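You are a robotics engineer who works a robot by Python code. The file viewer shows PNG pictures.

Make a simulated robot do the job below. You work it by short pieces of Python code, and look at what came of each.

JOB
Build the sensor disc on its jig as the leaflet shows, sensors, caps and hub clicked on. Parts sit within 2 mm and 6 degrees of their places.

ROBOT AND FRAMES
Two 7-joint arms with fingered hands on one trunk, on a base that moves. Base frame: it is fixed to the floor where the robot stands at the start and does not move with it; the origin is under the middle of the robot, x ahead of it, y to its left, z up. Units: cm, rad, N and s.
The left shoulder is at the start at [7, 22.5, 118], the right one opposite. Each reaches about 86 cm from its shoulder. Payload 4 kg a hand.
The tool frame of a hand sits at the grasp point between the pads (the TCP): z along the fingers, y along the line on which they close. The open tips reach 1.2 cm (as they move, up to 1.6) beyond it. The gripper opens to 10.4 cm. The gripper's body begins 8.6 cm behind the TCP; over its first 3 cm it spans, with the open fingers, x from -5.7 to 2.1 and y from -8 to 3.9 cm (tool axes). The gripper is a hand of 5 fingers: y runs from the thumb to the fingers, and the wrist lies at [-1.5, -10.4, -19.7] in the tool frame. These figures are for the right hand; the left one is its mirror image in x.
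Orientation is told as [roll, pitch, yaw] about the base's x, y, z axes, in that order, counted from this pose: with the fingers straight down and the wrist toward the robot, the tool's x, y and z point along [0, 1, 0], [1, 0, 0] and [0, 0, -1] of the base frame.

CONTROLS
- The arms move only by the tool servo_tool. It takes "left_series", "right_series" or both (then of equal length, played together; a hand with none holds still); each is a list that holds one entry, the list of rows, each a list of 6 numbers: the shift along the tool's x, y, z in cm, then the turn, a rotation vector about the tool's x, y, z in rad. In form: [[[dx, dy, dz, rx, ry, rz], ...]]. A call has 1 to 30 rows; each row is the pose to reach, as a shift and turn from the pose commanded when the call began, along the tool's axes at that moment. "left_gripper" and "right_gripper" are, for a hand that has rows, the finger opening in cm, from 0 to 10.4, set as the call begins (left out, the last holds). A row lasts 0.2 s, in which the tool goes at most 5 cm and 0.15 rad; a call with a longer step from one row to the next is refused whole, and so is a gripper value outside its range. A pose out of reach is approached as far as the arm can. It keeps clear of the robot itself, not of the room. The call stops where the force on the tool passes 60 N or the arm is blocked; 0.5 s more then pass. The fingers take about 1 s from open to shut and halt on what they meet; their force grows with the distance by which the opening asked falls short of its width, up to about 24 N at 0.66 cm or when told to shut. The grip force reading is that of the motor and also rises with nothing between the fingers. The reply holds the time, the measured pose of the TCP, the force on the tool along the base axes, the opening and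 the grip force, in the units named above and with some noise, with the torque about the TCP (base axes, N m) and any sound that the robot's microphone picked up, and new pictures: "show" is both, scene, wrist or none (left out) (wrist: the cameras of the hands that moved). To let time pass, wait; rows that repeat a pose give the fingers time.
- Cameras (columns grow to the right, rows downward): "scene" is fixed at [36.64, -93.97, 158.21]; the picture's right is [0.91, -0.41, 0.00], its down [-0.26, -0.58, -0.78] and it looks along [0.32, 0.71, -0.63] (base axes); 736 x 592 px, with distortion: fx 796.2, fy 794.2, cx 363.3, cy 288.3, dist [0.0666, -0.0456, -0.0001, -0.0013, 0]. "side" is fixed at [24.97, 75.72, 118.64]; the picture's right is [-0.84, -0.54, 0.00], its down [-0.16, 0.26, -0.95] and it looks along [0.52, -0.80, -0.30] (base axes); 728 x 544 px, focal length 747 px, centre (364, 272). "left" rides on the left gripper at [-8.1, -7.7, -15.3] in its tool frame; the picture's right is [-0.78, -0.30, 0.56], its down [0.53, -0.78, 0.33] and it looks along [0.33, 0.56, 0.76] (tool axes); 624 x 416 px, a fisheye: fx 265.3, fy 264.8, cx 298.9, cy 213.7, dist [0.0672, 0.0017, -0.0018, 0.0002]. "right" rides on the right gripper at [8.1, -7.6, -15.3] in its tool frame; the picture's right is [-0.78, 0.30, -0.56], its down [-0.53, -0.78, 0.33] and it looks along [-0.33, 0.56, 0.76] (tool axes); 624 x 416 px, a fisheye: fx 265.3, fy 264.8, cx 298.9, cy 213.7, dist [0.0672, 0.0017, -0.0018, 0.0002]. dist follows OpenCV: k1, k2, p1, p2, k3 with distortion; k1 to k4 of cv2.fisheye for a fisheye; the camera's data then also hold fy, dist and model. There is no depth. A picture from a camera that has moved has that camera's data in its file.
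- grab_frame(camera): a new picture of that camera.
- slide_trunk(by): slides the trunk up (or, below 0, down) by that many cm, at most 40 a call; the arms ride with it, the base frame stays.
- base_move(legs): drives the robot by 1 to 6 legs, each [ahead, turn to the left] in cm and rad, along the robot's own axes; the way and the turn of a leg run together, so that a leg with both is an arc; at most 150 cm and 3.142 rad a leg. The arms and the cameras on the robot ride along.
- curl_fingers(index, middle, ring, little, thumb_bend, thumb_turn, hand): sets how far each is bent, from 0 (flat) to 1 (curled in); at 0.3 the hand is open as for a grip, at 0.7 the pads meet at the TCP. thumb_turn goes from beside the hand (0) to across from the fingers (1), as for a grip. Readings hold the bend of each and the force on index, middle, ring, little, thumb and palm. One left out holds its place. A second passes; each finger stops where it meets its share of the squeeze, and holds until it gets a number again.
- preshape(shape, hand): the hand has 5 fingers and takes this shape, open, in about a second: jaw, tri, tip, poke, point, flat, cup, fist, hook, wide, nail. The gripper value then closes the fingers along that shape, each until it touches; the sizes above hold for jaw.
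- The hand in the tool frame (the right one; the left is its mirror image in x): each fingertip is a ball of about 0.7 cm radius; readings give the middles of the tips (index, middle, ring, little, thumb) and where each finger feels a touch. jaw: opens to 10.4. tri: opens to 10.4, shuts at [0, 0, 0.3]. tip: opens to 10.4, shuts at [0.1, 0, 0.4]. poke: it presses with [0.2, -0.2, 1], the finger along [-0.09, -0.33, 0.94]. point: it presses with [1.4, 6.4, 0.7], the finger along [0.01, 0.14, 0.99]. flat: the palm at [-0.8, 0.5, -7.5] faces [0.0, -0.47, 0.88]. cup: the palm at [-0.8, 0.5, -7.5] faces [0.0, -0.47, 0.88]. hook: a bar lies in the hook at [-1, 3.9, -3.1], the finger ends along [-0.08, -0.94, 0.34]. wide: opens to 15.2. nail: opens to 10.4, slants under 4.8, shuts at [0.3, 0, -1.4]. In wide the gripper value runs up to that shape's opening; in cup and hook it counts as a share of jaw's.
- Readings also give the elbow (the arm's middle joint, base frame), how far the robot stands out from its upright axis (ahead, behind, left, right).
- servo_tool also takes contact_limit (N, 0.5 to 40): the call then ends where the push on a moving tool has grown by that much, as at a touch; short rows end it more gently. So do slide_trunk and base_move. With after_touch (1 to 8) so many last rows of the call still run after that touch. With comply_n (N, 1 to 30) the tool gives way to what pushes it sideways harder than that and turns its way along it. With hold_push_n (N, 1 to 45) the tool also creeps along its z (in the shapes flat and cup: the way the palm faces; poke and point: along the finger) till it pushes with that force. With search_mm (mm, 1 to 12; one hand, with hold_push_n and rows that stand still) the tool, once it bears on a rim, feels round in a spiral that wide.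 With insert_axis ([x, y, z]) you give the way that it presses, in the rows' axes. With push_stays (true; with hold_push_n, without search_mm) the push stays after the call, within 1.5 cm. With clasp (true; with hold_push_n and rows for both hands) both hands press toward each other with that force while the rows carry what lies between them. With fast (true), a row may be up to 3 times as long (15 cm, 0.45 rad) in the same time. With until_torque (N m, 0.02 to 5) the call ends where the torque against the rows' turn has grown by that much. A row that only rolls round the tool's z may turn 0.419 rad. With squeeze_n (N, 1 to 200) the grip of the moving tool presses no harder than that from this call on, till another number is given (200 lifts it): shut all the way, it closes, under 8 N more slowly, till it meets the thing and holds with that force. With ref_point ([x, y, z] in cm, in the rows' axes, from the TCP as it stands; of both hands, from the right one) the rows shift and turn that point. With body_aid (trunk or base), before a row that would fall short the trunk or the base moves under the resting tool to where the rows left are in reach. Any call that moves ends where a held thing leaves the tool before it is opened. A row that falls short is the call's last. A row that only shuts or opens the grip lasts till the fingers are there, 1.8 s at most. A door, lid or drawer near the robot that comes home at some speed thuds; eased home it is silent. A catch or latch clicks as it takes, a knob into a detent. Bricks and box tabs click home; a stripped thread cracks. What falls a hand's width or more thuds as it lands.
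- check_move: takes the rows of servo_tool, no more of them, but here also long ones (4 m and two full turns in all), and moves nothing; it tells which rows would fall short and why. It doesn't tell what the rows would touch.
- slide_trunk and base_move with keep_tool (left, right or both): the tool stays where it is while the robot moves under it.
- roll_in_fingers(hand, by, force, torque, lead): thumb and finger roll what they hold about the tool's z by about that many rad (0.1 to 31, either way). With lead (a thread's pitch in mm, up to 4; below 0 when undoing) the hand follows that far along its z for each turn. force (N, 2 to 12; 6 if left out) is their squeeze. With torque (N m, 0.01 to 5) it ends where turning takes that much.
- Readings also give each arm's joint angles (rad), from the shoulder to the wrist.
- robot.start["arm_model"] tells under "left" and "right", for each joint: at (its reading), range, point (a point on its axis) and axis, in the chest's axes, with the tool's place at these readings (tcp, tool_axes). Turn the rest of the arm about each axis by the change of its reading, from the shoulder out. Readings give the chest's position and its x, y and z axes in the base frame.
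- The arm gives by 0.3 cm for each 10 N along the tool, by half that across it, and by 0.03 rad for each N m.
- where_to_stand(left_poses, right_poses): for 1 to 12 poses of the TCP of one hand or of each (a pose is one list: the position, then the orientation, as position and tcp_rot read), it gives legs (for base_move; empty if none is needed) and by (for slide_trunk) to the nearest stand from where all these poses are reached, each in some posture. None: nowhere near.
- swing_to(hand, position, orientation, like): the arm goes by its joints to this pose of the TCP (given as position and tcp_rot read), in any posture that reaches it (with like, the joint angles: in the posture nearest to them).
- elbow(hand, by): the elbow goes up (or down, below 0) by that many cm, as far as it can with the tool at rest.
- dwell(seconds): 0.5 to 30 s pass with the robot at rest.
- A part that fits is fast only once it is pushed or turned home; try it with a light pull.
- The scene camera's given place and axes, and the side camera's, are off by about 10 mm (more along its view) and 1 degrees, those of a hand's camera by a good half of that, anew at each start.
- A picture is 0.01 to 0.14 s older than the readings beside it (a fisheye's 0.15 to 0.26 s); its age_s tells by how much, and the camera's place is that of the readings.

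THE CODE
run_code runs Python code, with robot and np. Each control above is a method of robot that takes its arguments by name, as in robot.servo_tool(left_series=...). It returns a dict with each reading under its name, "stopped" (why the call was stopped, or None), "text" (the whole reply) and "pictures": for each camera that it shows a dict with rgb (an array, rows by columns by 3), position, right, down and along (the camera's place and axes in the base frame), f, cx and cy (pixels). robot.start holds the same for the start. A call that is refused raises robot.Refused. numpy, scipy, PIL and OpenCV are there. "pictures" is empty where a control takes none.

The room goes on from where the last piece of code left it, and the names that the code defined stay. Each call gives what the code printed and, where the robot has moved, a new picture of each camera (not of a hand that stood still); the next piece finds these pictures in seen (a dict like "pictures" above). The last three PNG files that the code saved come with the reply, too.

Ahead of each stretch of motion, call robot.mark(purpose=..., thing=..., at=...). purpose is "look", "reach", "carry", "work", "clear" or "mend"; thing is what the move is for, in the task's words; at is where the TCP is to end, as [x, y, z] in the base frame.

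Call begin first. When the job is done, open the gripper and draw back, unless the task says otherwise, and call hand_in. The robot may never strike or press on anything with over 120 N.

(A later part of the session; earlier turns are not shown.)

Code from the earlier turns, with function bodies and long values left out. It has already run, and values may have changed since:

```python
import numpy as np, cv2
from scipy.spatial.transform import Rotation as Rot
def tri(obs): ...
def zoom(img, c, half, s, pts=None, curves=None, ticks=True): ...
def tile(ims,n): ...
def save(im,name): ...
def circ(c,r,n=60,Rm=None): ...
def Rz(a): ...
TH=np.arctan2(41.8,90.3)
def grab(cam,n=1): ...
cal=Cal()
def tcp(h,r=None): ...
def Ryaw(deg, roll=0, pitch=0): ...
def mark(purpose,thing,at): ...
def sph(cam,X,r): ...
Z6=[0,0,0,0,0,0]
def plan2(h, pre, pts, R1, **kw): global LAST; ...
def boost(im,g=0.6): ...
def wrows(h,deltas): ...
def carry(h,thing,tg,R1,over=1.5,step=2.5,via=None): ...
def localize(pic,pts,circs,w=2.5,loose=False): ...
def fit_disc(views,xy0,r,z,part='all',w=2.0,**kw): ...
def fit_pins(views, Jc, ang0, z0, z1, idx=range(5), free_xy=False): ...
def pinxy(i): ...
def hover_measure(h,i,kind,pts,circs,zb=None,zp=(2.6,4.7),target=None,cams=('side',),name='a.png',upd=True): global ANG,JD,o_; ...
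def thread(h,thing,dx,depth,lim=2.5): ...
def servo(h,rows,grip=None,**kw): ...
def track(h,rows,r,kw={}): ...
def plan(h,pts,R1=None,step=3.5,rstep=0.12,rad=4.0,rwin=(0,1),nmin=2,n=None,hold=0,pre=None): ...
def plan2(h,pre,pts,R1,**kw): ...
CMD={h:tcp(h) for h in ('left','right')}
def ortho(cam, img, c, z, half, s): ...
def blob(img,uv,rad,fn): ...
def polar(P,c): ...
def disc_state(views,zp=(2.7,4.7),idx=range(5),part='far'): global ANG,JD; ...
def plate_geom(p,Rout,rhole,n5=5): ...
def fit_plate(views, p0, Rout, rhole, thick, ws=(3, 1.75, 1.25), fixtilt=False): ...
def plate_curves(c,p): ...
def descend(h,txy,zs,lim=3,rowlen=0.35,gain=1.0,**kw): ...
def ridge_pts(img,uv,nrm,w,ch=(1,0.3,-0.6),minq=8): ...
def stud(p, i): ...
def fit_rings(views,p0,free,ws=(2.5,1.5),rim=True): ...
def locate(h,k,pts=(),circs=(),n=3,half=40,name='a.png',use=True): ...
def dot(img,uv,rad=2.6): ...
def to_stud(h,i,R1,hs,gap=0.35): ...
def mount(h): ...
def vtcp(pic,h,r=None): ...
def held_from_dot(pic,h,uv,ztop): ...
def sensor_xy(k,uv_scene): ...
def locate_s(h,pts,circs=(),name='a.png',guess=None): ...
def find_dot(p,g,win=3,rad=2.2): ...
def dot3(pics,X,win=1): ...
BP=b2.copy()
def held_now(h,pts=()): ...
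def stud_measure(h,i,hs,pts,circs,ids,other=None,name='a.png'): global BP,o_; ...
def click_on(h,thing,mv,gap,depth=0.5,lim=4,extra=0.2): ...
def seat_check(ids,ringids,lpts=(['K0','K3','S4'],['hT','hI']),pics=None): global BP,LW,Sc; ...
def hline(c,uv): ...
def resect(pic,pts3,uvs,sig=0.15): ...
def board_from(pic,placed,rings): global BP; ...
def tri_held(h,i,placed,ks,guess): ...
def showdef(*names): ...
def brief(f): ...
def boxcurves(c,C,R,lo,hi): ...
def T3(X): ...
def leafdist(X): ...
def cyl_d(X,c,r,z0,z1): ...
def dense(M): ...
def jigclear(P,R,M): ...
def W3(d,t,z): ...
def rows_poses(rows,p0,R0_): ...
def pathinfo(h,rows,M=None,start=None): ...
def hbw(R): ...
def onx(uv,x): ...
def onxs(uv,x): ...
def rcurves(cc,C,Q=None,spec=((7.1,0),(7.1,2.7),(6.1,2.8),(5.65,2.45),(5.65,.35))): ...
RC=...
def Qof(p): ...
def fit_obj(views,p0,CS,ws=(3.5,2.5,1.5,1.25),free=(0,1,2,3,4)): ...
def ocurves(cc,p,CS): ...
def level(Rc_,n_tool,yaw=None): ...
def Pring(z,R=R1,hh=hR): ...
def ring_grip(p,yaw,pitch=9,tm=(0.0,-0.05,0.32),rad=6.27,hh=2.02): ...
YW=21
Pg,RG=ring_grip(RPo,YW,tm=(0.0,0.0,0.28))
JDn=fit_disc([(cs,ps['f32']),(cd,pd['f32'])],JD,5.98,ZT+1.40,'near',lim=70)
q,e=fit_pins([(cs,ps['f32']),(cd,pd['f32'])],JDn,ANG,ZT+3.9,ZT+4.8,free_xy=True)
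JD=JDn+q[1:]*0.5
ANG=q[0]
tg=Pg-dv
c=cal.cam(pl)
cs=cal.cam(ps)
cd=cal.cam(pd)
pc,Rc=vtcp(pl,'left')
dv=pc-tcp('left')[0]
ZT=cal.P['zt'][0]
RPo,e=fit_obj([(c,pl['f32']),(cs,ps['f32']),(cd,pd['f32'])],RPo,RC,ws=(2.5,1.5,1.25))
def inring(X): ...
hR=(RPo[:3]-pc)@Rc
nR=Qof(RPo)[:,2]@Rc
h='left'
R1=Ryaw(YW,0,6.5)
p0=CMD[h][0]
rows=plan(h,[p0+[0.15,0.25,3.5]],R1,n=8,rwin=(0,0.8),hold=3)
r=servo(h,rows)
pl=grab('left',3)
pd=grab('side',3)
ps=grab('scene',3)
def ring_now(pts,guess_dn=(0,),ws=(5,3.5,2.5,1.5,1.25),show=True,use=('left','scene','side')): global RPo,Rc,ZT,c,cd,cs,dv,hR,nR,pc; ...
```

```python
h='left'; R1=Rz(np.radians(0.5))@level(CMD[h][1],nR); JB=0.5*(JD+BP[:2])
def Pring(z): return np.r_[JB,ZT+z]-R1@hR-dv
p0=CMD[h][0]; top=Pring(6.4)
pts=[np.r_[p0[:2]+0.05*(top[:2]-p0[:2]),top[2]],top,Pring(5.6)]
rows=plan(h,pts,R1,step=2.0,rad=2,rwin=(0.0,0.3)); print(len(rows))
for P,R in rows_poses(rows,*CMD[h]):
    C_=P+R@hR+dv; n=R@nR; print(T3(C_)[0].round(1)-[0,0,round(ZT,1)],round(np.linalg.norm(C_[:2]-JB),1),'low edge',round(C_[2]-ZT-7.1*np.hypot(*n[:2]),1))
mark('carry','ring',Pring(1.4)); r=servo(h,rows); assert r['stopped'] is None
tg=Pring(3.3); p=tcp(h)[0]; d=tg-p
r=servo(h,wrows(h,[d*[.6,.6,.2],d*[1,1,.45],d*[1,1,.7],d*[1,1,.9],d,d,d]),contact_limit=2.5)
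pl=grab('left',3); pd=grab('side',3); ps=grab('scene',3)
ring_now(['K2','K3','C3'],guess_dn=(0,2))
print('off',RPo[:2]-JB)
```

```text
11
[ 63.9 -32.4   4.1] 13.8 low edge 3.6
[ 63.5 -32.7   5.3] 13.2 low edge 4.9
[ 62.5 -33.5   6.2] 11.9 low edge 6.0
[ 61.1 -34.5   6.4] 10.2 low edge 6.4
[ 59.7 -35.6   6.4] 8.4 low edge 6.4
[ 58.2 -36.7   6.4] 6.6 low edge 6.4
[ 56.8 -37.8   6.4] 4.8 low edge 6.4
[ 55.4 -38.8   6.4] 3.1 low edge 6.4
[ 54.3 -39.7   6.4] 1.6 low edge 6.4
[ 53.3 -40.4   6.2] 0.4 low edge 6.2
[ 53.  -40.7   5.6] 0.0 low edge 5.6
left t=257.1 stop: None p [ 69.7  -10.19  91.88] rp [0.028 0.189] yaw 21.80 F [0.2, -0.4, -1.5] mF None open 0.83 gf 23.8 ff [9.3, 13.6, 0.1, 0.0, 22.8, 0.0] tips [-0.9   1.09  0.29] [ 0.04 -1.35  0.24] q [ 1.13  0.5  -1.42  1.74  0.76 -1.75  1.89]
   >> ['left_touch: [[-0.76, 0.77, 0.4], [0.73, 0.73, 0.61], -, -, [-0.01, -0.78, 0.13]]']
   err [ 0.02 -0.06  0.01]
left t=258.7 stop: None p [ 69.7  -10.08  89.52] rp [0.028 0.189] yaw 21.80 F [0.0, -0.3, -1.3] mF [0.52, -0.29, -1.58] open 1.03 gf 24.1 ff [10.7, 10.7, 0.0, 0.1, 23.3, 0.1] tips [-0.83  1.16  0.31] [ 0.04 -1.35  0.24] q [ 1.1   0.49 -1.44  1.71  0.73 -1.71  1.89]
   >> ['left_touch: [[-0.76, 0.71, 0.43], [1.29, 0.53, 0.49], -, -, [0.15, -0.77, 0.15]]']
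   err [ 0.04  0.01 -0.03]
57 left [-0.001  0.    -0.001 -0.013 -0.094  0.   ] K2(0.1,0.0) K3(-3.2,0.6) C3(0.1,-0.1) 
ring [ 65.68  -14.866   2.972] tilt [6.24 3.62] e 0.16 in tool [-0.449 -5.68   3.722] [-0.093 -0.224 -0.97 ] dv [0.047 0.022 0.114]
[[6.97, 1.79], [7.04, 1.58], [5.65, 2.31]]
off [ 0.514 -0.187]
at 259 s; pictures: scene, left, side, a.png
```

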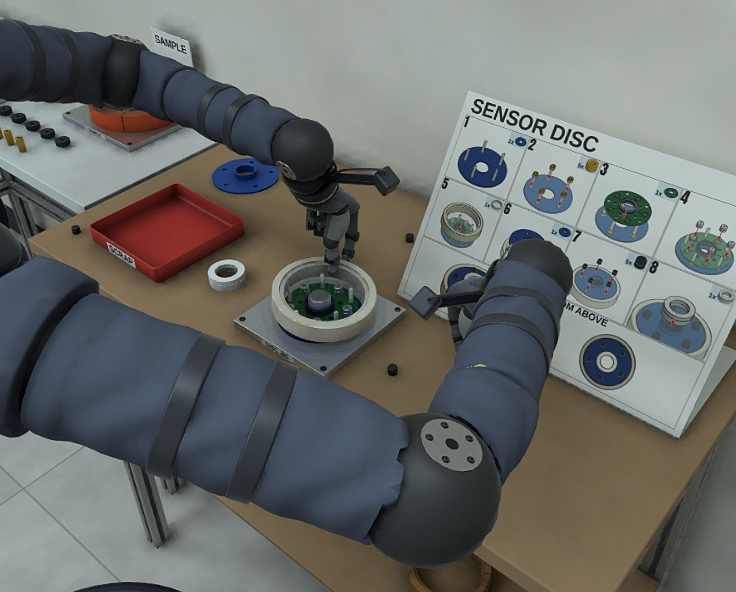

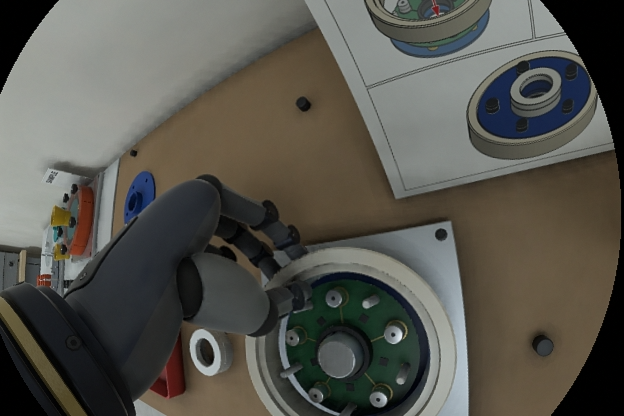

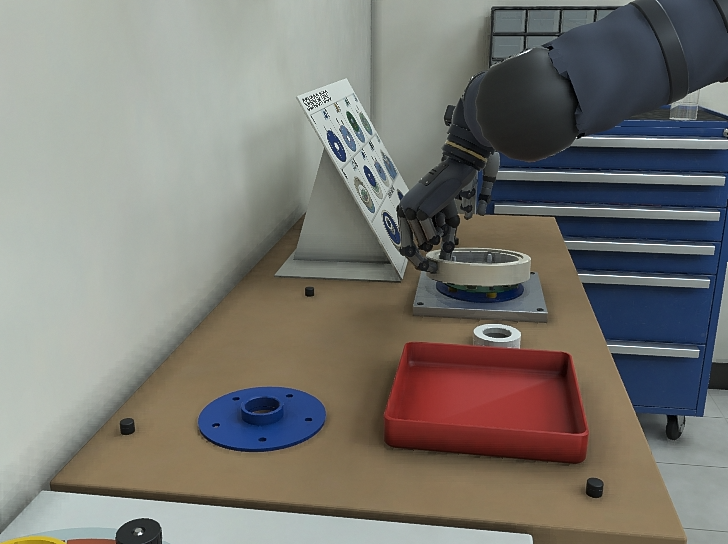

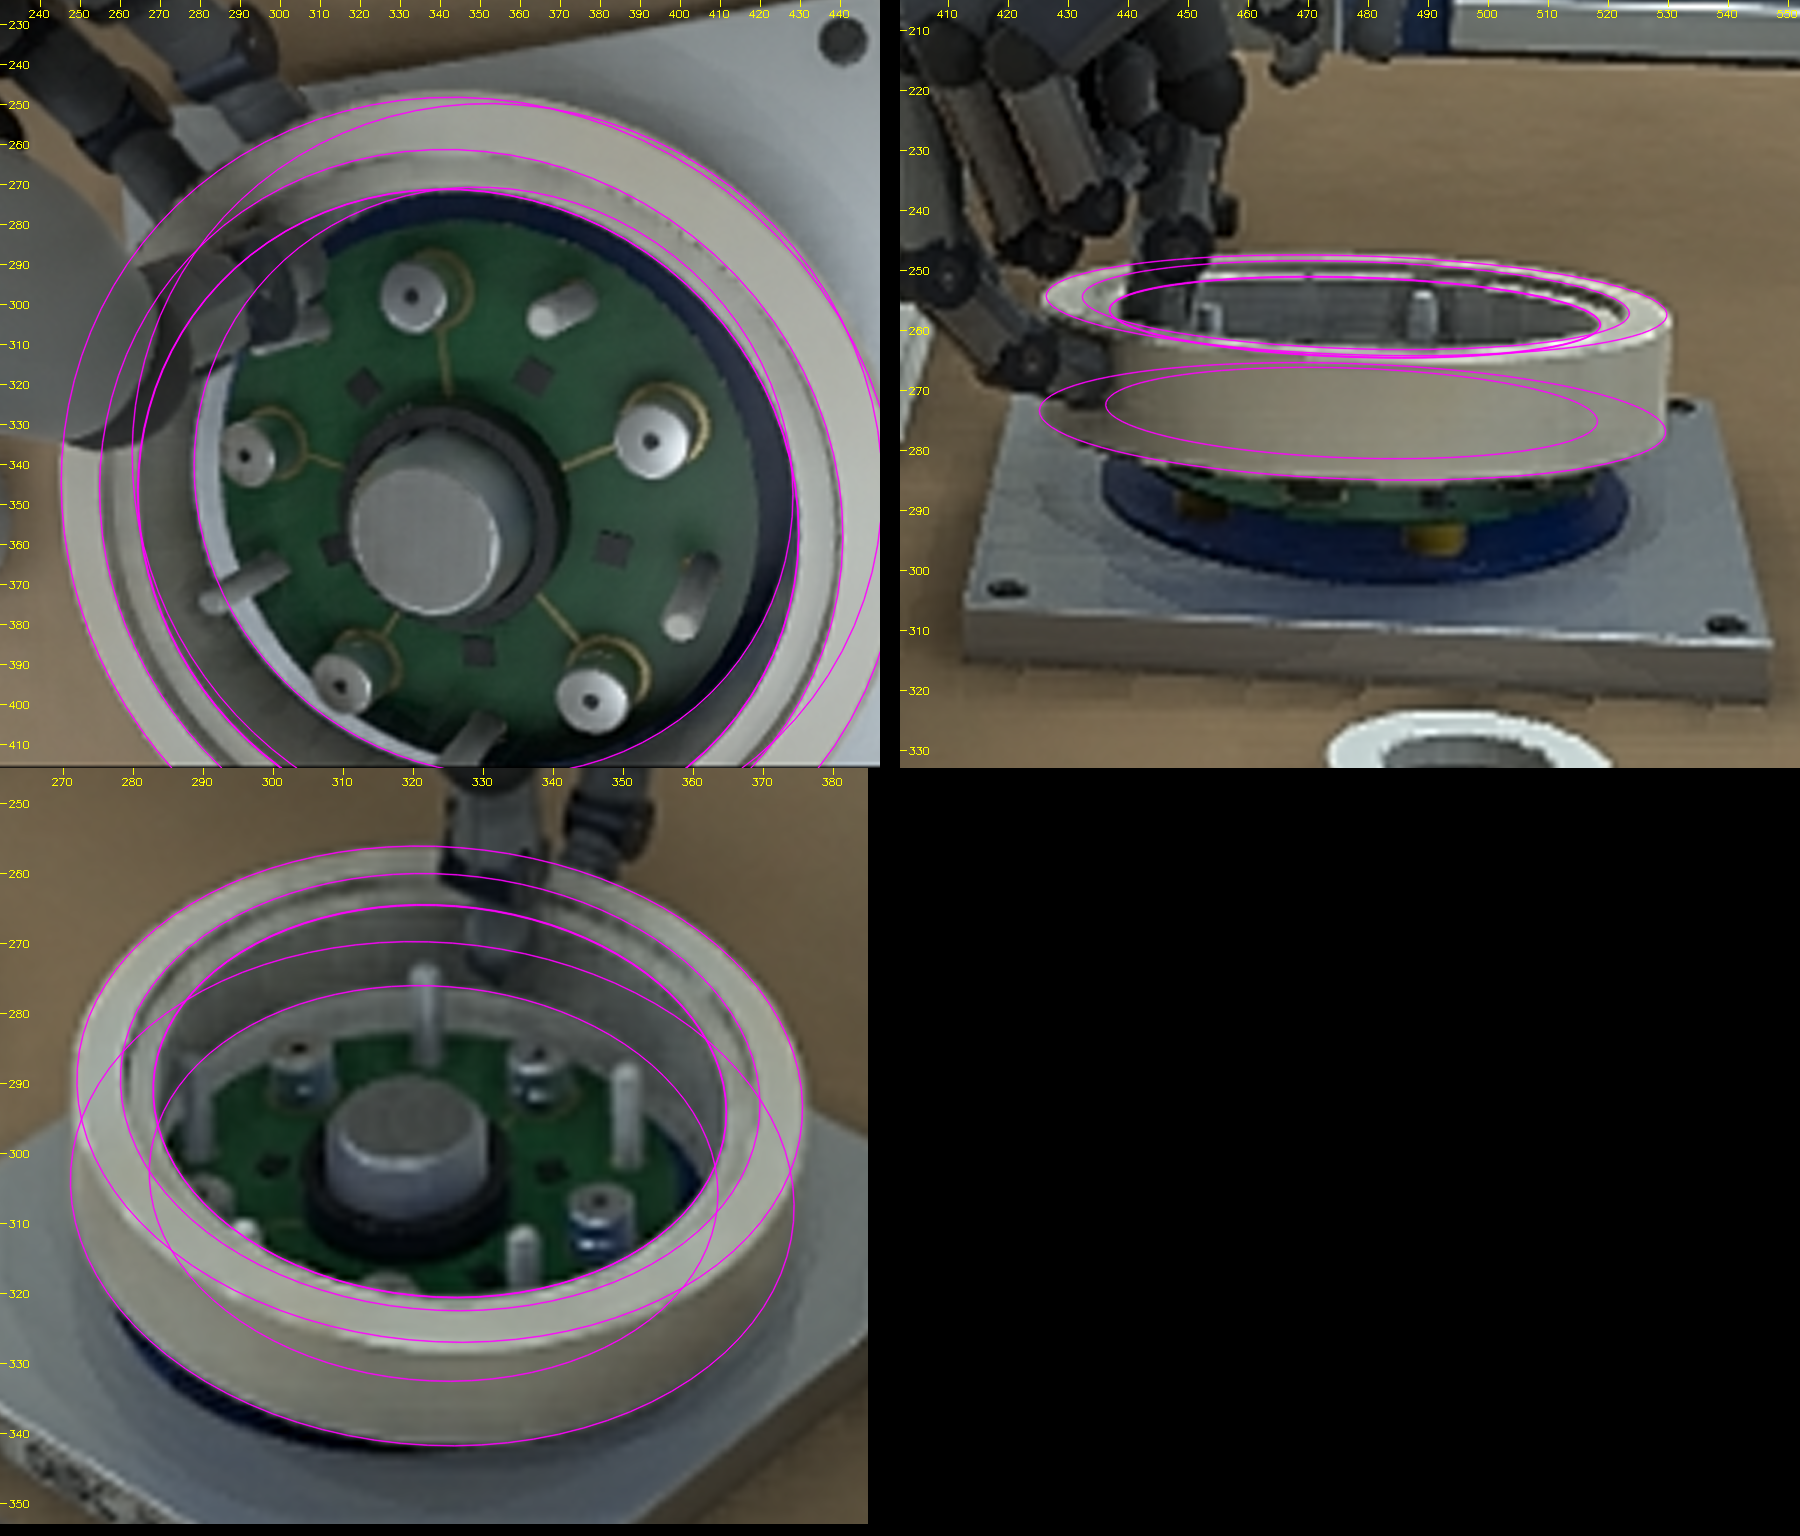

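```python
vv=[v for v in cal.views if v['pic'] is pl][0] if isinstance(cal.views,list) else cal.views[pl['vid']]
vv['pts'].pop('K3',None); cal.solve(3)
def thumb_ang(R): 
    v=R@(np.array([0.03,-1.5,0.22])-hR); return np.degrees(np.arctan2(v[1],v[0])-TH),np.hypot(*v[:2]),v[2]
Rm=tcp(h)[1]; Rl=level(Rc,nR); print('thumb now',thumb_ang(Rl)); Rl=Rz(np.radians(20.5-thumb_ang(Rl)[0]))@Rl; print(thumb_ang(Rl),np.degrees(Rot.from_matrix(Rc.T@Rl).as_rotvec()))
def move_held(h,Cw,Rnew,n=5,hold=2,**kw):
    # move so that the held part's reference point (hR in the tool) goes straight to Cw while the tool turns to Rnew (both in the cameras' frame)
    C0=pc+Rc@hR; rv=Rot.from_matrix(Rc.T@Rnew).as_rotvec(); rows=[]
    for i in range(1,n+1):
        f=i/n; f=0.5*f+0.5*(0.5-0.5*np.cos(np.pi*f)); R=Rc@Rot.from_rotvec(rv*f).as_matrix(); P=C0+(Cw-C0)*f-R@hR
        rows.append([*((P-pc)@Rc).round(4).tolist(),*(rv*f).round(4).tolist()])
    return servo(h,rows+[rows[-1]]*hold,**kw)
r=move_held(h,np.r_[JB,ZT+2.95],Rl,n=4,contact_limit=3)
pl=grab('left',3); pd=grab('side',3); ps=grab('scene',3)
ring_now(['K2','C1','C3'],guess_dn=(0,2)); print('off',RPo[:2]-JB,'thumb',thumb_ang(Rc))
```

```text
thumb now (np.float64(29.83684747260431), np.float64(4.912577973527318), np.float64(2.4146847062508736))
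(np.float64(20.499999999999996), np.float64(4.912577973527318), np.float64(2.4146847062508736)) [ 2.316 -4.834 10.508]
left t=260.4 stop: None p [ 69.87 -10.36  89.25] rp [-0.102  0.219] yaw 10.86 F [1.4, -1.3, -2.1] mF [0.45, 0.24, -1.54] open 0.66 gf 24.1 ff [6.6, 13.2, 0.0, 0.0, 18.5, 0.0] tips [-0.76  0.72  0.19] [ 0.42 -0.93  0.25] q [ 1.08  0.6  -1.44  1.79  0.7  -1.5   1.79]
   >> ['left_touch: [[-0.79, 0.58, 0.19], [0.05, 0.71, 0.91], -, -, [0.43, -0.77, 0.1]]']
   err [ 0.1  -0.03  0.01]
58 left [ 0.001 -0.    -0.001 -0.045  0.023  0.042] K2(0.0,0.1) C1(0.0,0.0) C3(-0.5,-0.1) 
ring [ 65.355 -14.709   2.48 ] tilt [ 0.74 -1.4 ] e 0.58 in tool [-0.503 -5.576  3.985] [-0.095 -0.244 -0.965] dv [ 0.065  0.063 -0.086]
[[6.9, 2.18], [6.88, 1.38], [5.73, 2.49]]
off [ 0.189 -0.03 ] thumb (np.float64(21.720834509479104), np.float64(4.8688042534852345), np.float64(2.7145298392672528))
at 261 s; pictures: scene, left, side, a.png
```

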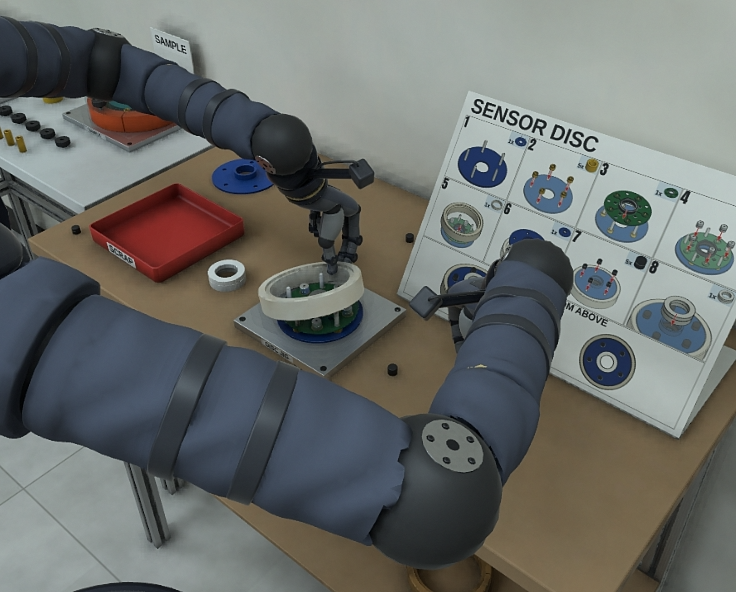

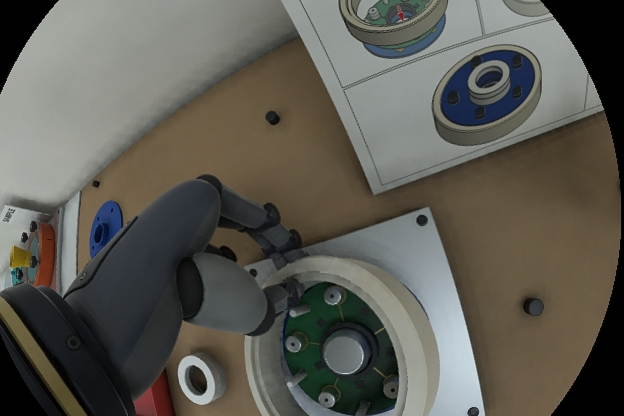

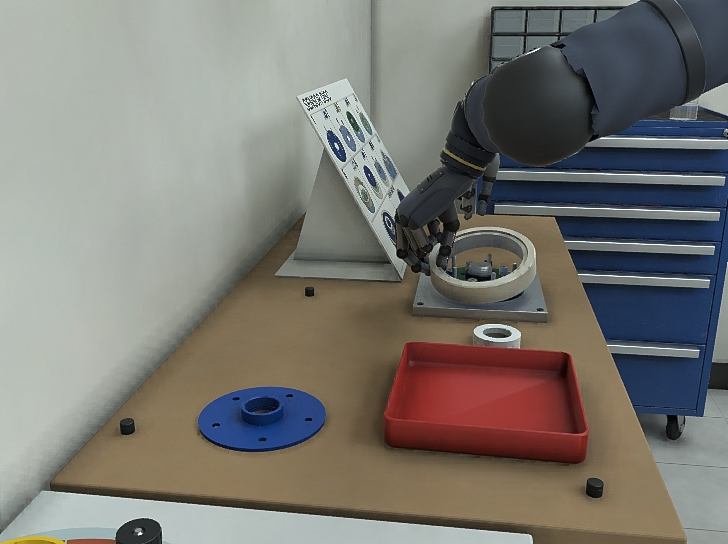

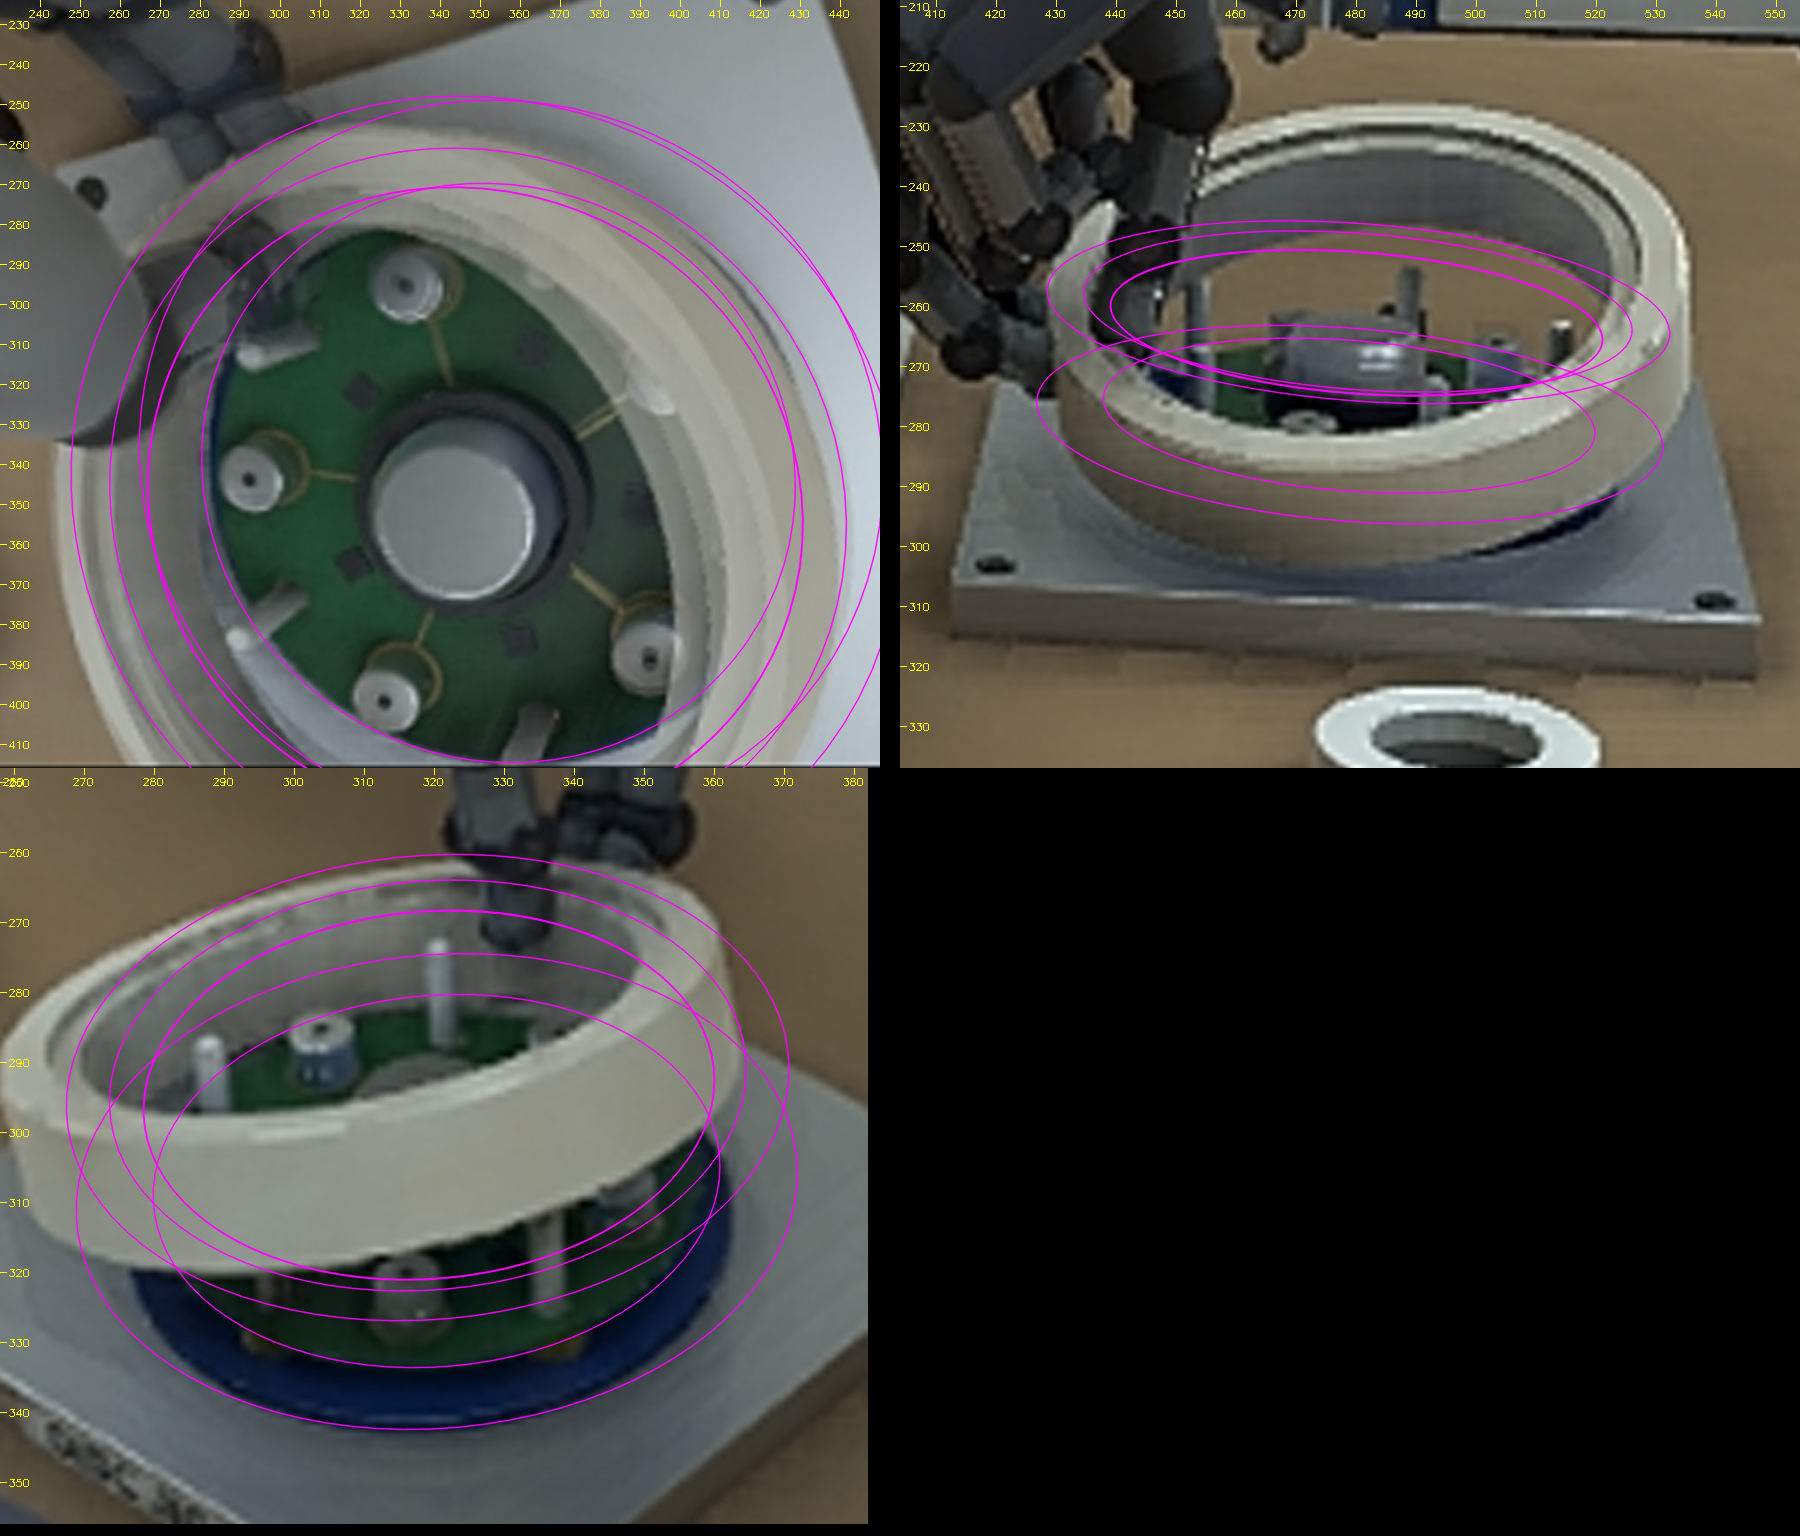

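```python
pl=grab('left',2); pd=grab('side',2); ps=grab('scene',2); pr=grab('right',2)
localize(pl,['K2','C1','C3'],[]); c=cal.cam(pl); cs=cal.cam(ps); cd=cal.cam(pd); pc,Rc=vtcp(pl,'left'); dv=pc-tcp('left')[0]
X=tri([(cs,np.array([311,281.])),(cd,np.array([482,257.]))]); print(X-[0,0,ZT])
b=None
for rx in (-.42,-.35,-.28,-.2):
  for ry in (-.1,0,.1):
    n=Qof([0,0,0,rx,ry])[:,2]
    q,e=fit_obj([(c,pl['f32']),(cs,ps['f32']),(cd,pd['f32'])],np.r_[X-n*2.8,rx,ry],RC,ws=(6,4,2.5,1.5,1.25))
    if b is None or e<b[1]: b=(q,e)
RPo,e=b; hR=(RPo[:3]-pc)@Rc; nR=Qof(RPo)[:,2]@Rc; n=Qof(RPo)[:,2]
print('ring',RPo[:3]-np.r_[JB,ZT],'tilt',np.degrees(RPo[3:]).round(2),'e %.2f'%e,'in tool',hR,nR,'low side at table angle',np.degrees(np.arctan2(n[1],n[0])-TH))
W=circ(RPo[:3],7.0,72,Qof(RPo)); print('lowest',W[:,2].min()-ZT,'highest',W[:,2].max()-ZT)
print([inring(t_).tolist() for t_ in LAST['left_touch'] if t_ is not None])
save(tile([zoom(boost(pl['f32'],.8),(340,320),(110,96),4,curves=ocurves(c,RPo,RC)),zoom(pd['f32'],cd.proj(RPo[:3]+[0,0,1]),(75,64),6,curves=ocurves(cd,RPo,RC)),zoom(ps['f32'],cs.proj(RPo[:3]+[0,0,1]),(62,54),7,curves=ocurves(cs,RPo,RC)),zoom(boost(pr['f32'],.7),(240,55),(75,55),6)],2),'a.png')
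print(robot.check_move(left_series=[[Z6]])['text'])
```

```text
59 left [ 0.001 -0.001 -0.001 -0.021  0.027  0.048] K2(-0.0,0.1) C1(0.0,0.0) C3(-0.5,-0.2) 
[ 64.569 -13.393   6.304]
ring [-0.601  0.508  3.918] tilt [-19.56  -0.97] e 0.23 in tool [ 0.273 -6.221  2.574] [ 0.182 -0.027 -0.983] low side at table angle 67.98563022863173
lowest 1.5733724021785065 highest 6.263854018570214
[[7.01, 1.96], [6.99, 1.4], [5.52, 2.31]]
every row is in reach
left fingertips at the last pose, as now bent (base frame): [[70.8, -10.6, 88.8], [70.0, -9.2, 88.6], [68.7, -7.2, 95.4], [67.9, -6.3, 95.8], [68.8, -10.4, 89.3]]
at 261 s; pictures: scene, side, a.png
```

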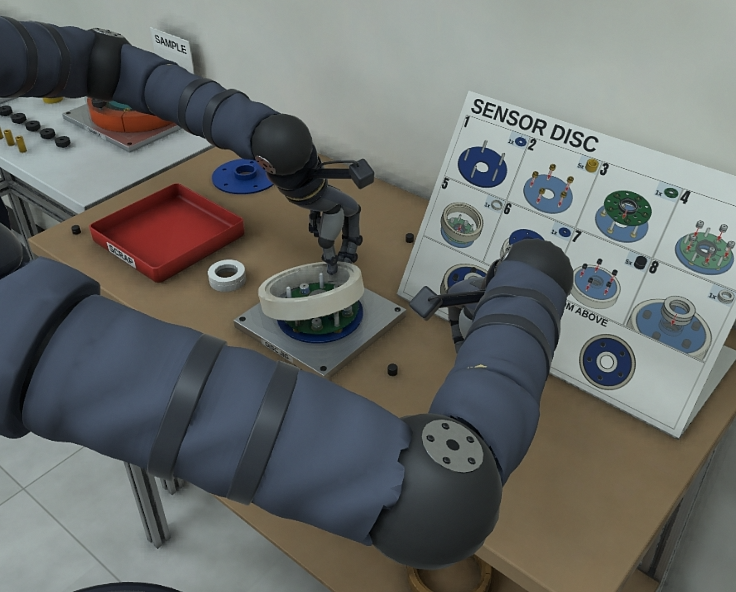

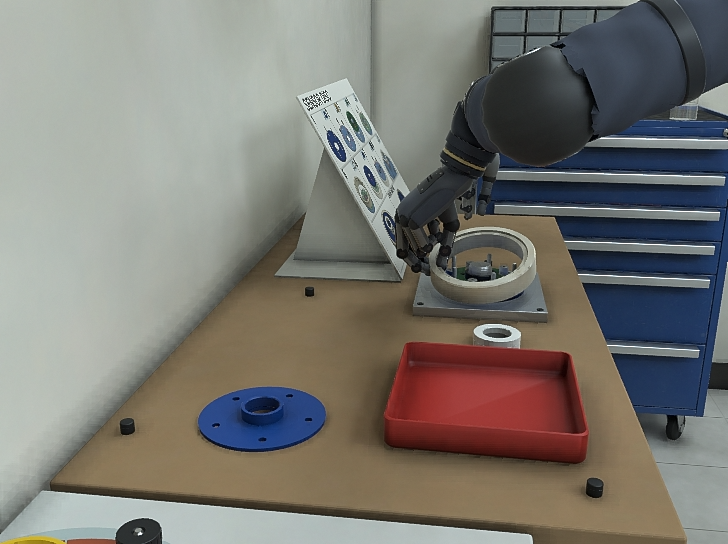

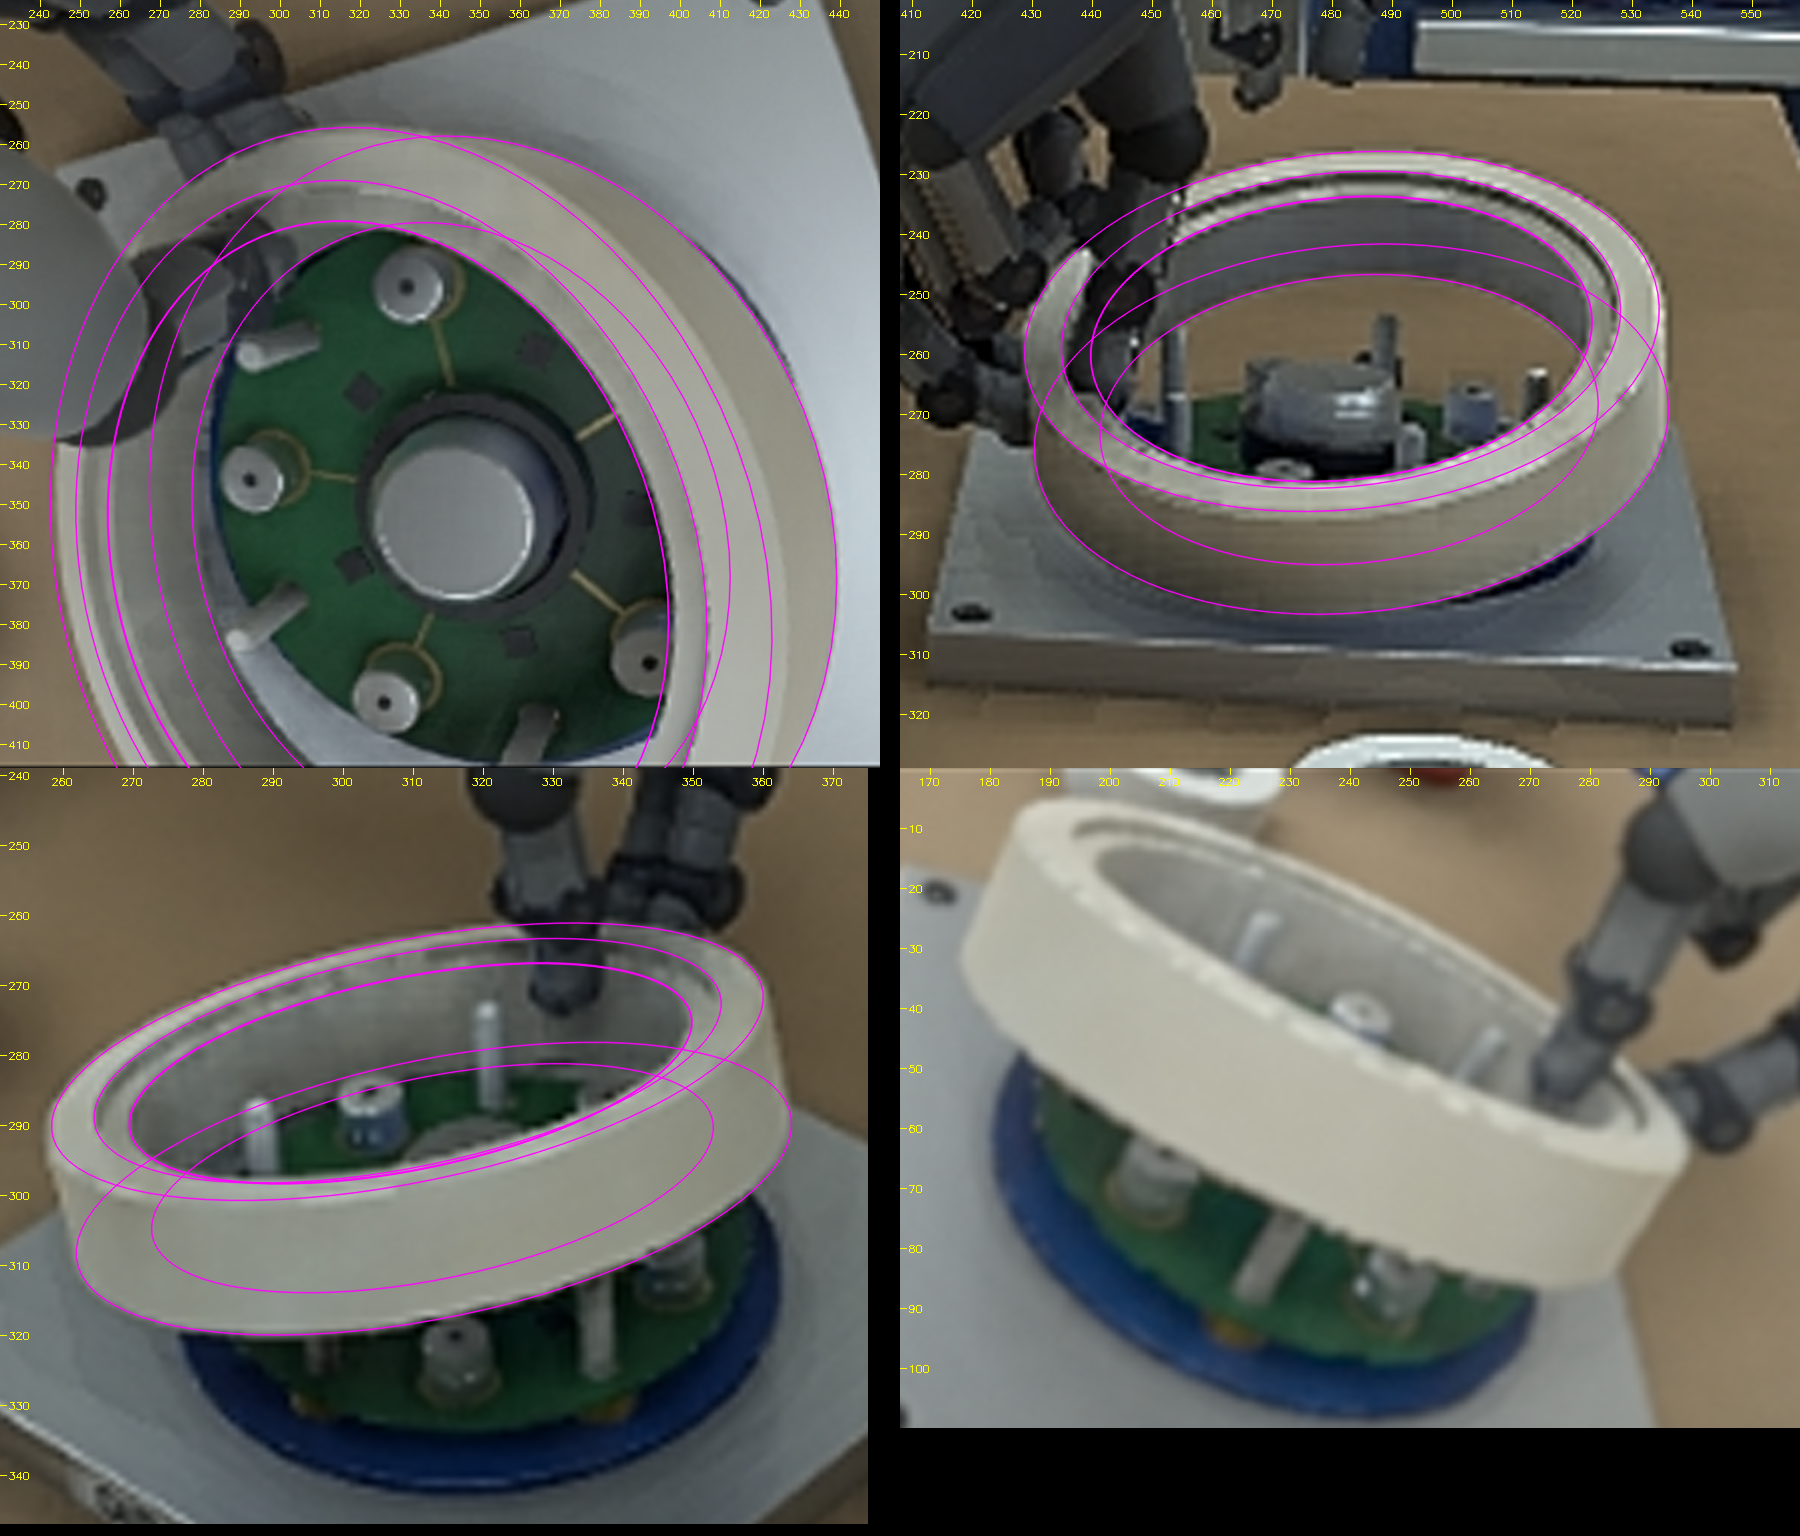

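```python
TT=np.array([0.42,-1.55,0.15])
def thumb_ang(R): 
    v=R@(TT-hR); return np.round([np.degrees(np.arctan2(v[1],v[0])-TH),np.hypot(*v[:2]),v[2]],2)
Rl=level(Rc,nR); print(thumb_ang(Rl),np.degrees(Rot.from_matrix(Rc.T@Rl).as_rotvec()),'yaw,roll,pitch',np.degrees(Rot.from_matrix(Ryaw(0).T@Rl).as_euler('ZYX')))
Rl=Rz(np.radians(20-thumb_ang(Rl)[0]))@Rl
Rh=Rc@Rot.from_rotvec(0.55*Rot.from_matrix(Rc.T@Rl).as_rotvec()).as_matrix()
mark('mend','ring',np.r_[JB,ZT+1.4]-Rl@hR)
r=move_held(h,np.r_[JB,ZT+3.2],Rh,n=5,contact_limit=3); print(r['left_fingertips'])
def ring_wide(pts):
    global RPo,hR,nR,pc,Rc,dv,c,cs,cd,pl,pd,ps,pr
    pl=grab('left',1); pl=grab('left',2); pd=grab('side',2); ps=grab('scene',2); pr=grab('right',2)
    localize(pl,pts,[]); c=cal.cam(pl); cs=cal.cam(ps); cd=cal.cam(pd); pc,Rc=vtcp(pl,'left'); dv=pc-tcp('left')[0]; b=None; t0=np.array([0,0,.3])
    for a in [(0,0,0),(5,0,0),(-5,0,0),(0,6,0),(0,-6,0),(-5,-6,0),(-10,-12,0),(5,6,0)]:
        Dq=Rot.from_rotvec(np.radians(a)).as_matrix(); n=Rc@Dq@nR
        q,e=fit_obj([(c,pl['f32']),(cs,ps['f32']),(cd,pd['f32'])],np.r_[pc+Rc@(t0+Dq@(hR-t0)),-n[1],n[0]],RC,ws=(6,4,2.5,1.5,1.25))
        if b is None or e<b[1]: b=(q,e)
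        if e<0.17: break
    RPo,e=b; hR=(RPo[:3]-pc)@Rc; nR=Qof(RPo)[:,2]@Rc; n=Qof(RPo)[:,2]; W=circ(RPo[:3],7.0,72,Qof(RPo))
    print('ring',RPo[:3]-np.r_[JB,ZT],'tilt',np.degrees(RPo[3:]).round(2),'e %.2f'%e,'in tool',hR,nR,'low side %.0f'%np.degrees(np.arctan2(n[1],n[0])-TH),'edge heights %.2f %.2f'%(W[:,2].min()-ZT,W[:,2].max()-ZT))
    print([inring(t_).tolist() for t_ in LAST['left_touch'] if t_ is not None],'thumb',thumb_ang(Rc))
    save(tile([zoom(boost(pl['f32'],.8),(340,320),(110,96),4,curves=ocurves(c,RPo,RC)),zoom(pd['f32'],cd.proj(RPo[:3]+[0,0,1]),(75,64),6,curves=ocurves(cd,RPo,RC)),zoom(ps['f32'],cs.proj(RPo[:3]+[0,0,1]),(62,54),7,curves=ocurves(cs,RPo,RC)),zoom(boost(pr['f32'],.7),(240,55),(75,55),6)],2),'a.png')
ring_wide(['K2','C1','C3'])
```

```text
[9.37 4.74 2.28] [-10.954  16.04   -2.475] yaw,roll,pitch [-12.66   10.478   1.601]
left t=262.2 stop: None p [ 69.99 -10.56  89.32] rp [0.064 0.123] yaw 18.42 F [1.0, -0.5, 0.2] mF [0.52, 0.47, 0.26] open 0.3 gf 23.8 ff [8.4, 13.7, 0.1, 0.0, 22.4, 0.0] tips [-0.71  0.7   0.26] [ 0.65 -0.63  0.11] q [ 1.12  0.46 -1.49  1.7   0.67 -1.72  1.86]
   >> ['left_touch: [[-0.77, 0.59, 0.24], [0.79, 1.05, 0.78], -, -, [0.58, -0.49, 0.05]]']
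   err [-0.04  0.04  0.19]
[[-0.71, 0.7, 0.26], [0.46, 1.14, 0.51], [2.56, -0.37, -6.54], [3.72, -0.59, -6.97], [0.65, -0.63, 0.11]]
60 left [ 0.001 -0.001  0.001  0.002 -0.003  0.026] K2(0.1,0.1) C1(-0.0,-0.0) C3(-0.3,-0.1) 
ring [-0.468 -0.089  4.751] tilt [-13.4    7.35] e 0.57 in tool [ 0.538 -6.759  1.228] [ 0.141  0.131 -0.981] low side 36 edge heights 2.91 6.59
[[7.32, 1.74], [7.68, 1.5], [6.06, 1.98]] thumb [16.52  5.3   0.42]
at 262 s; pictures: scene, left, side, a.png
```

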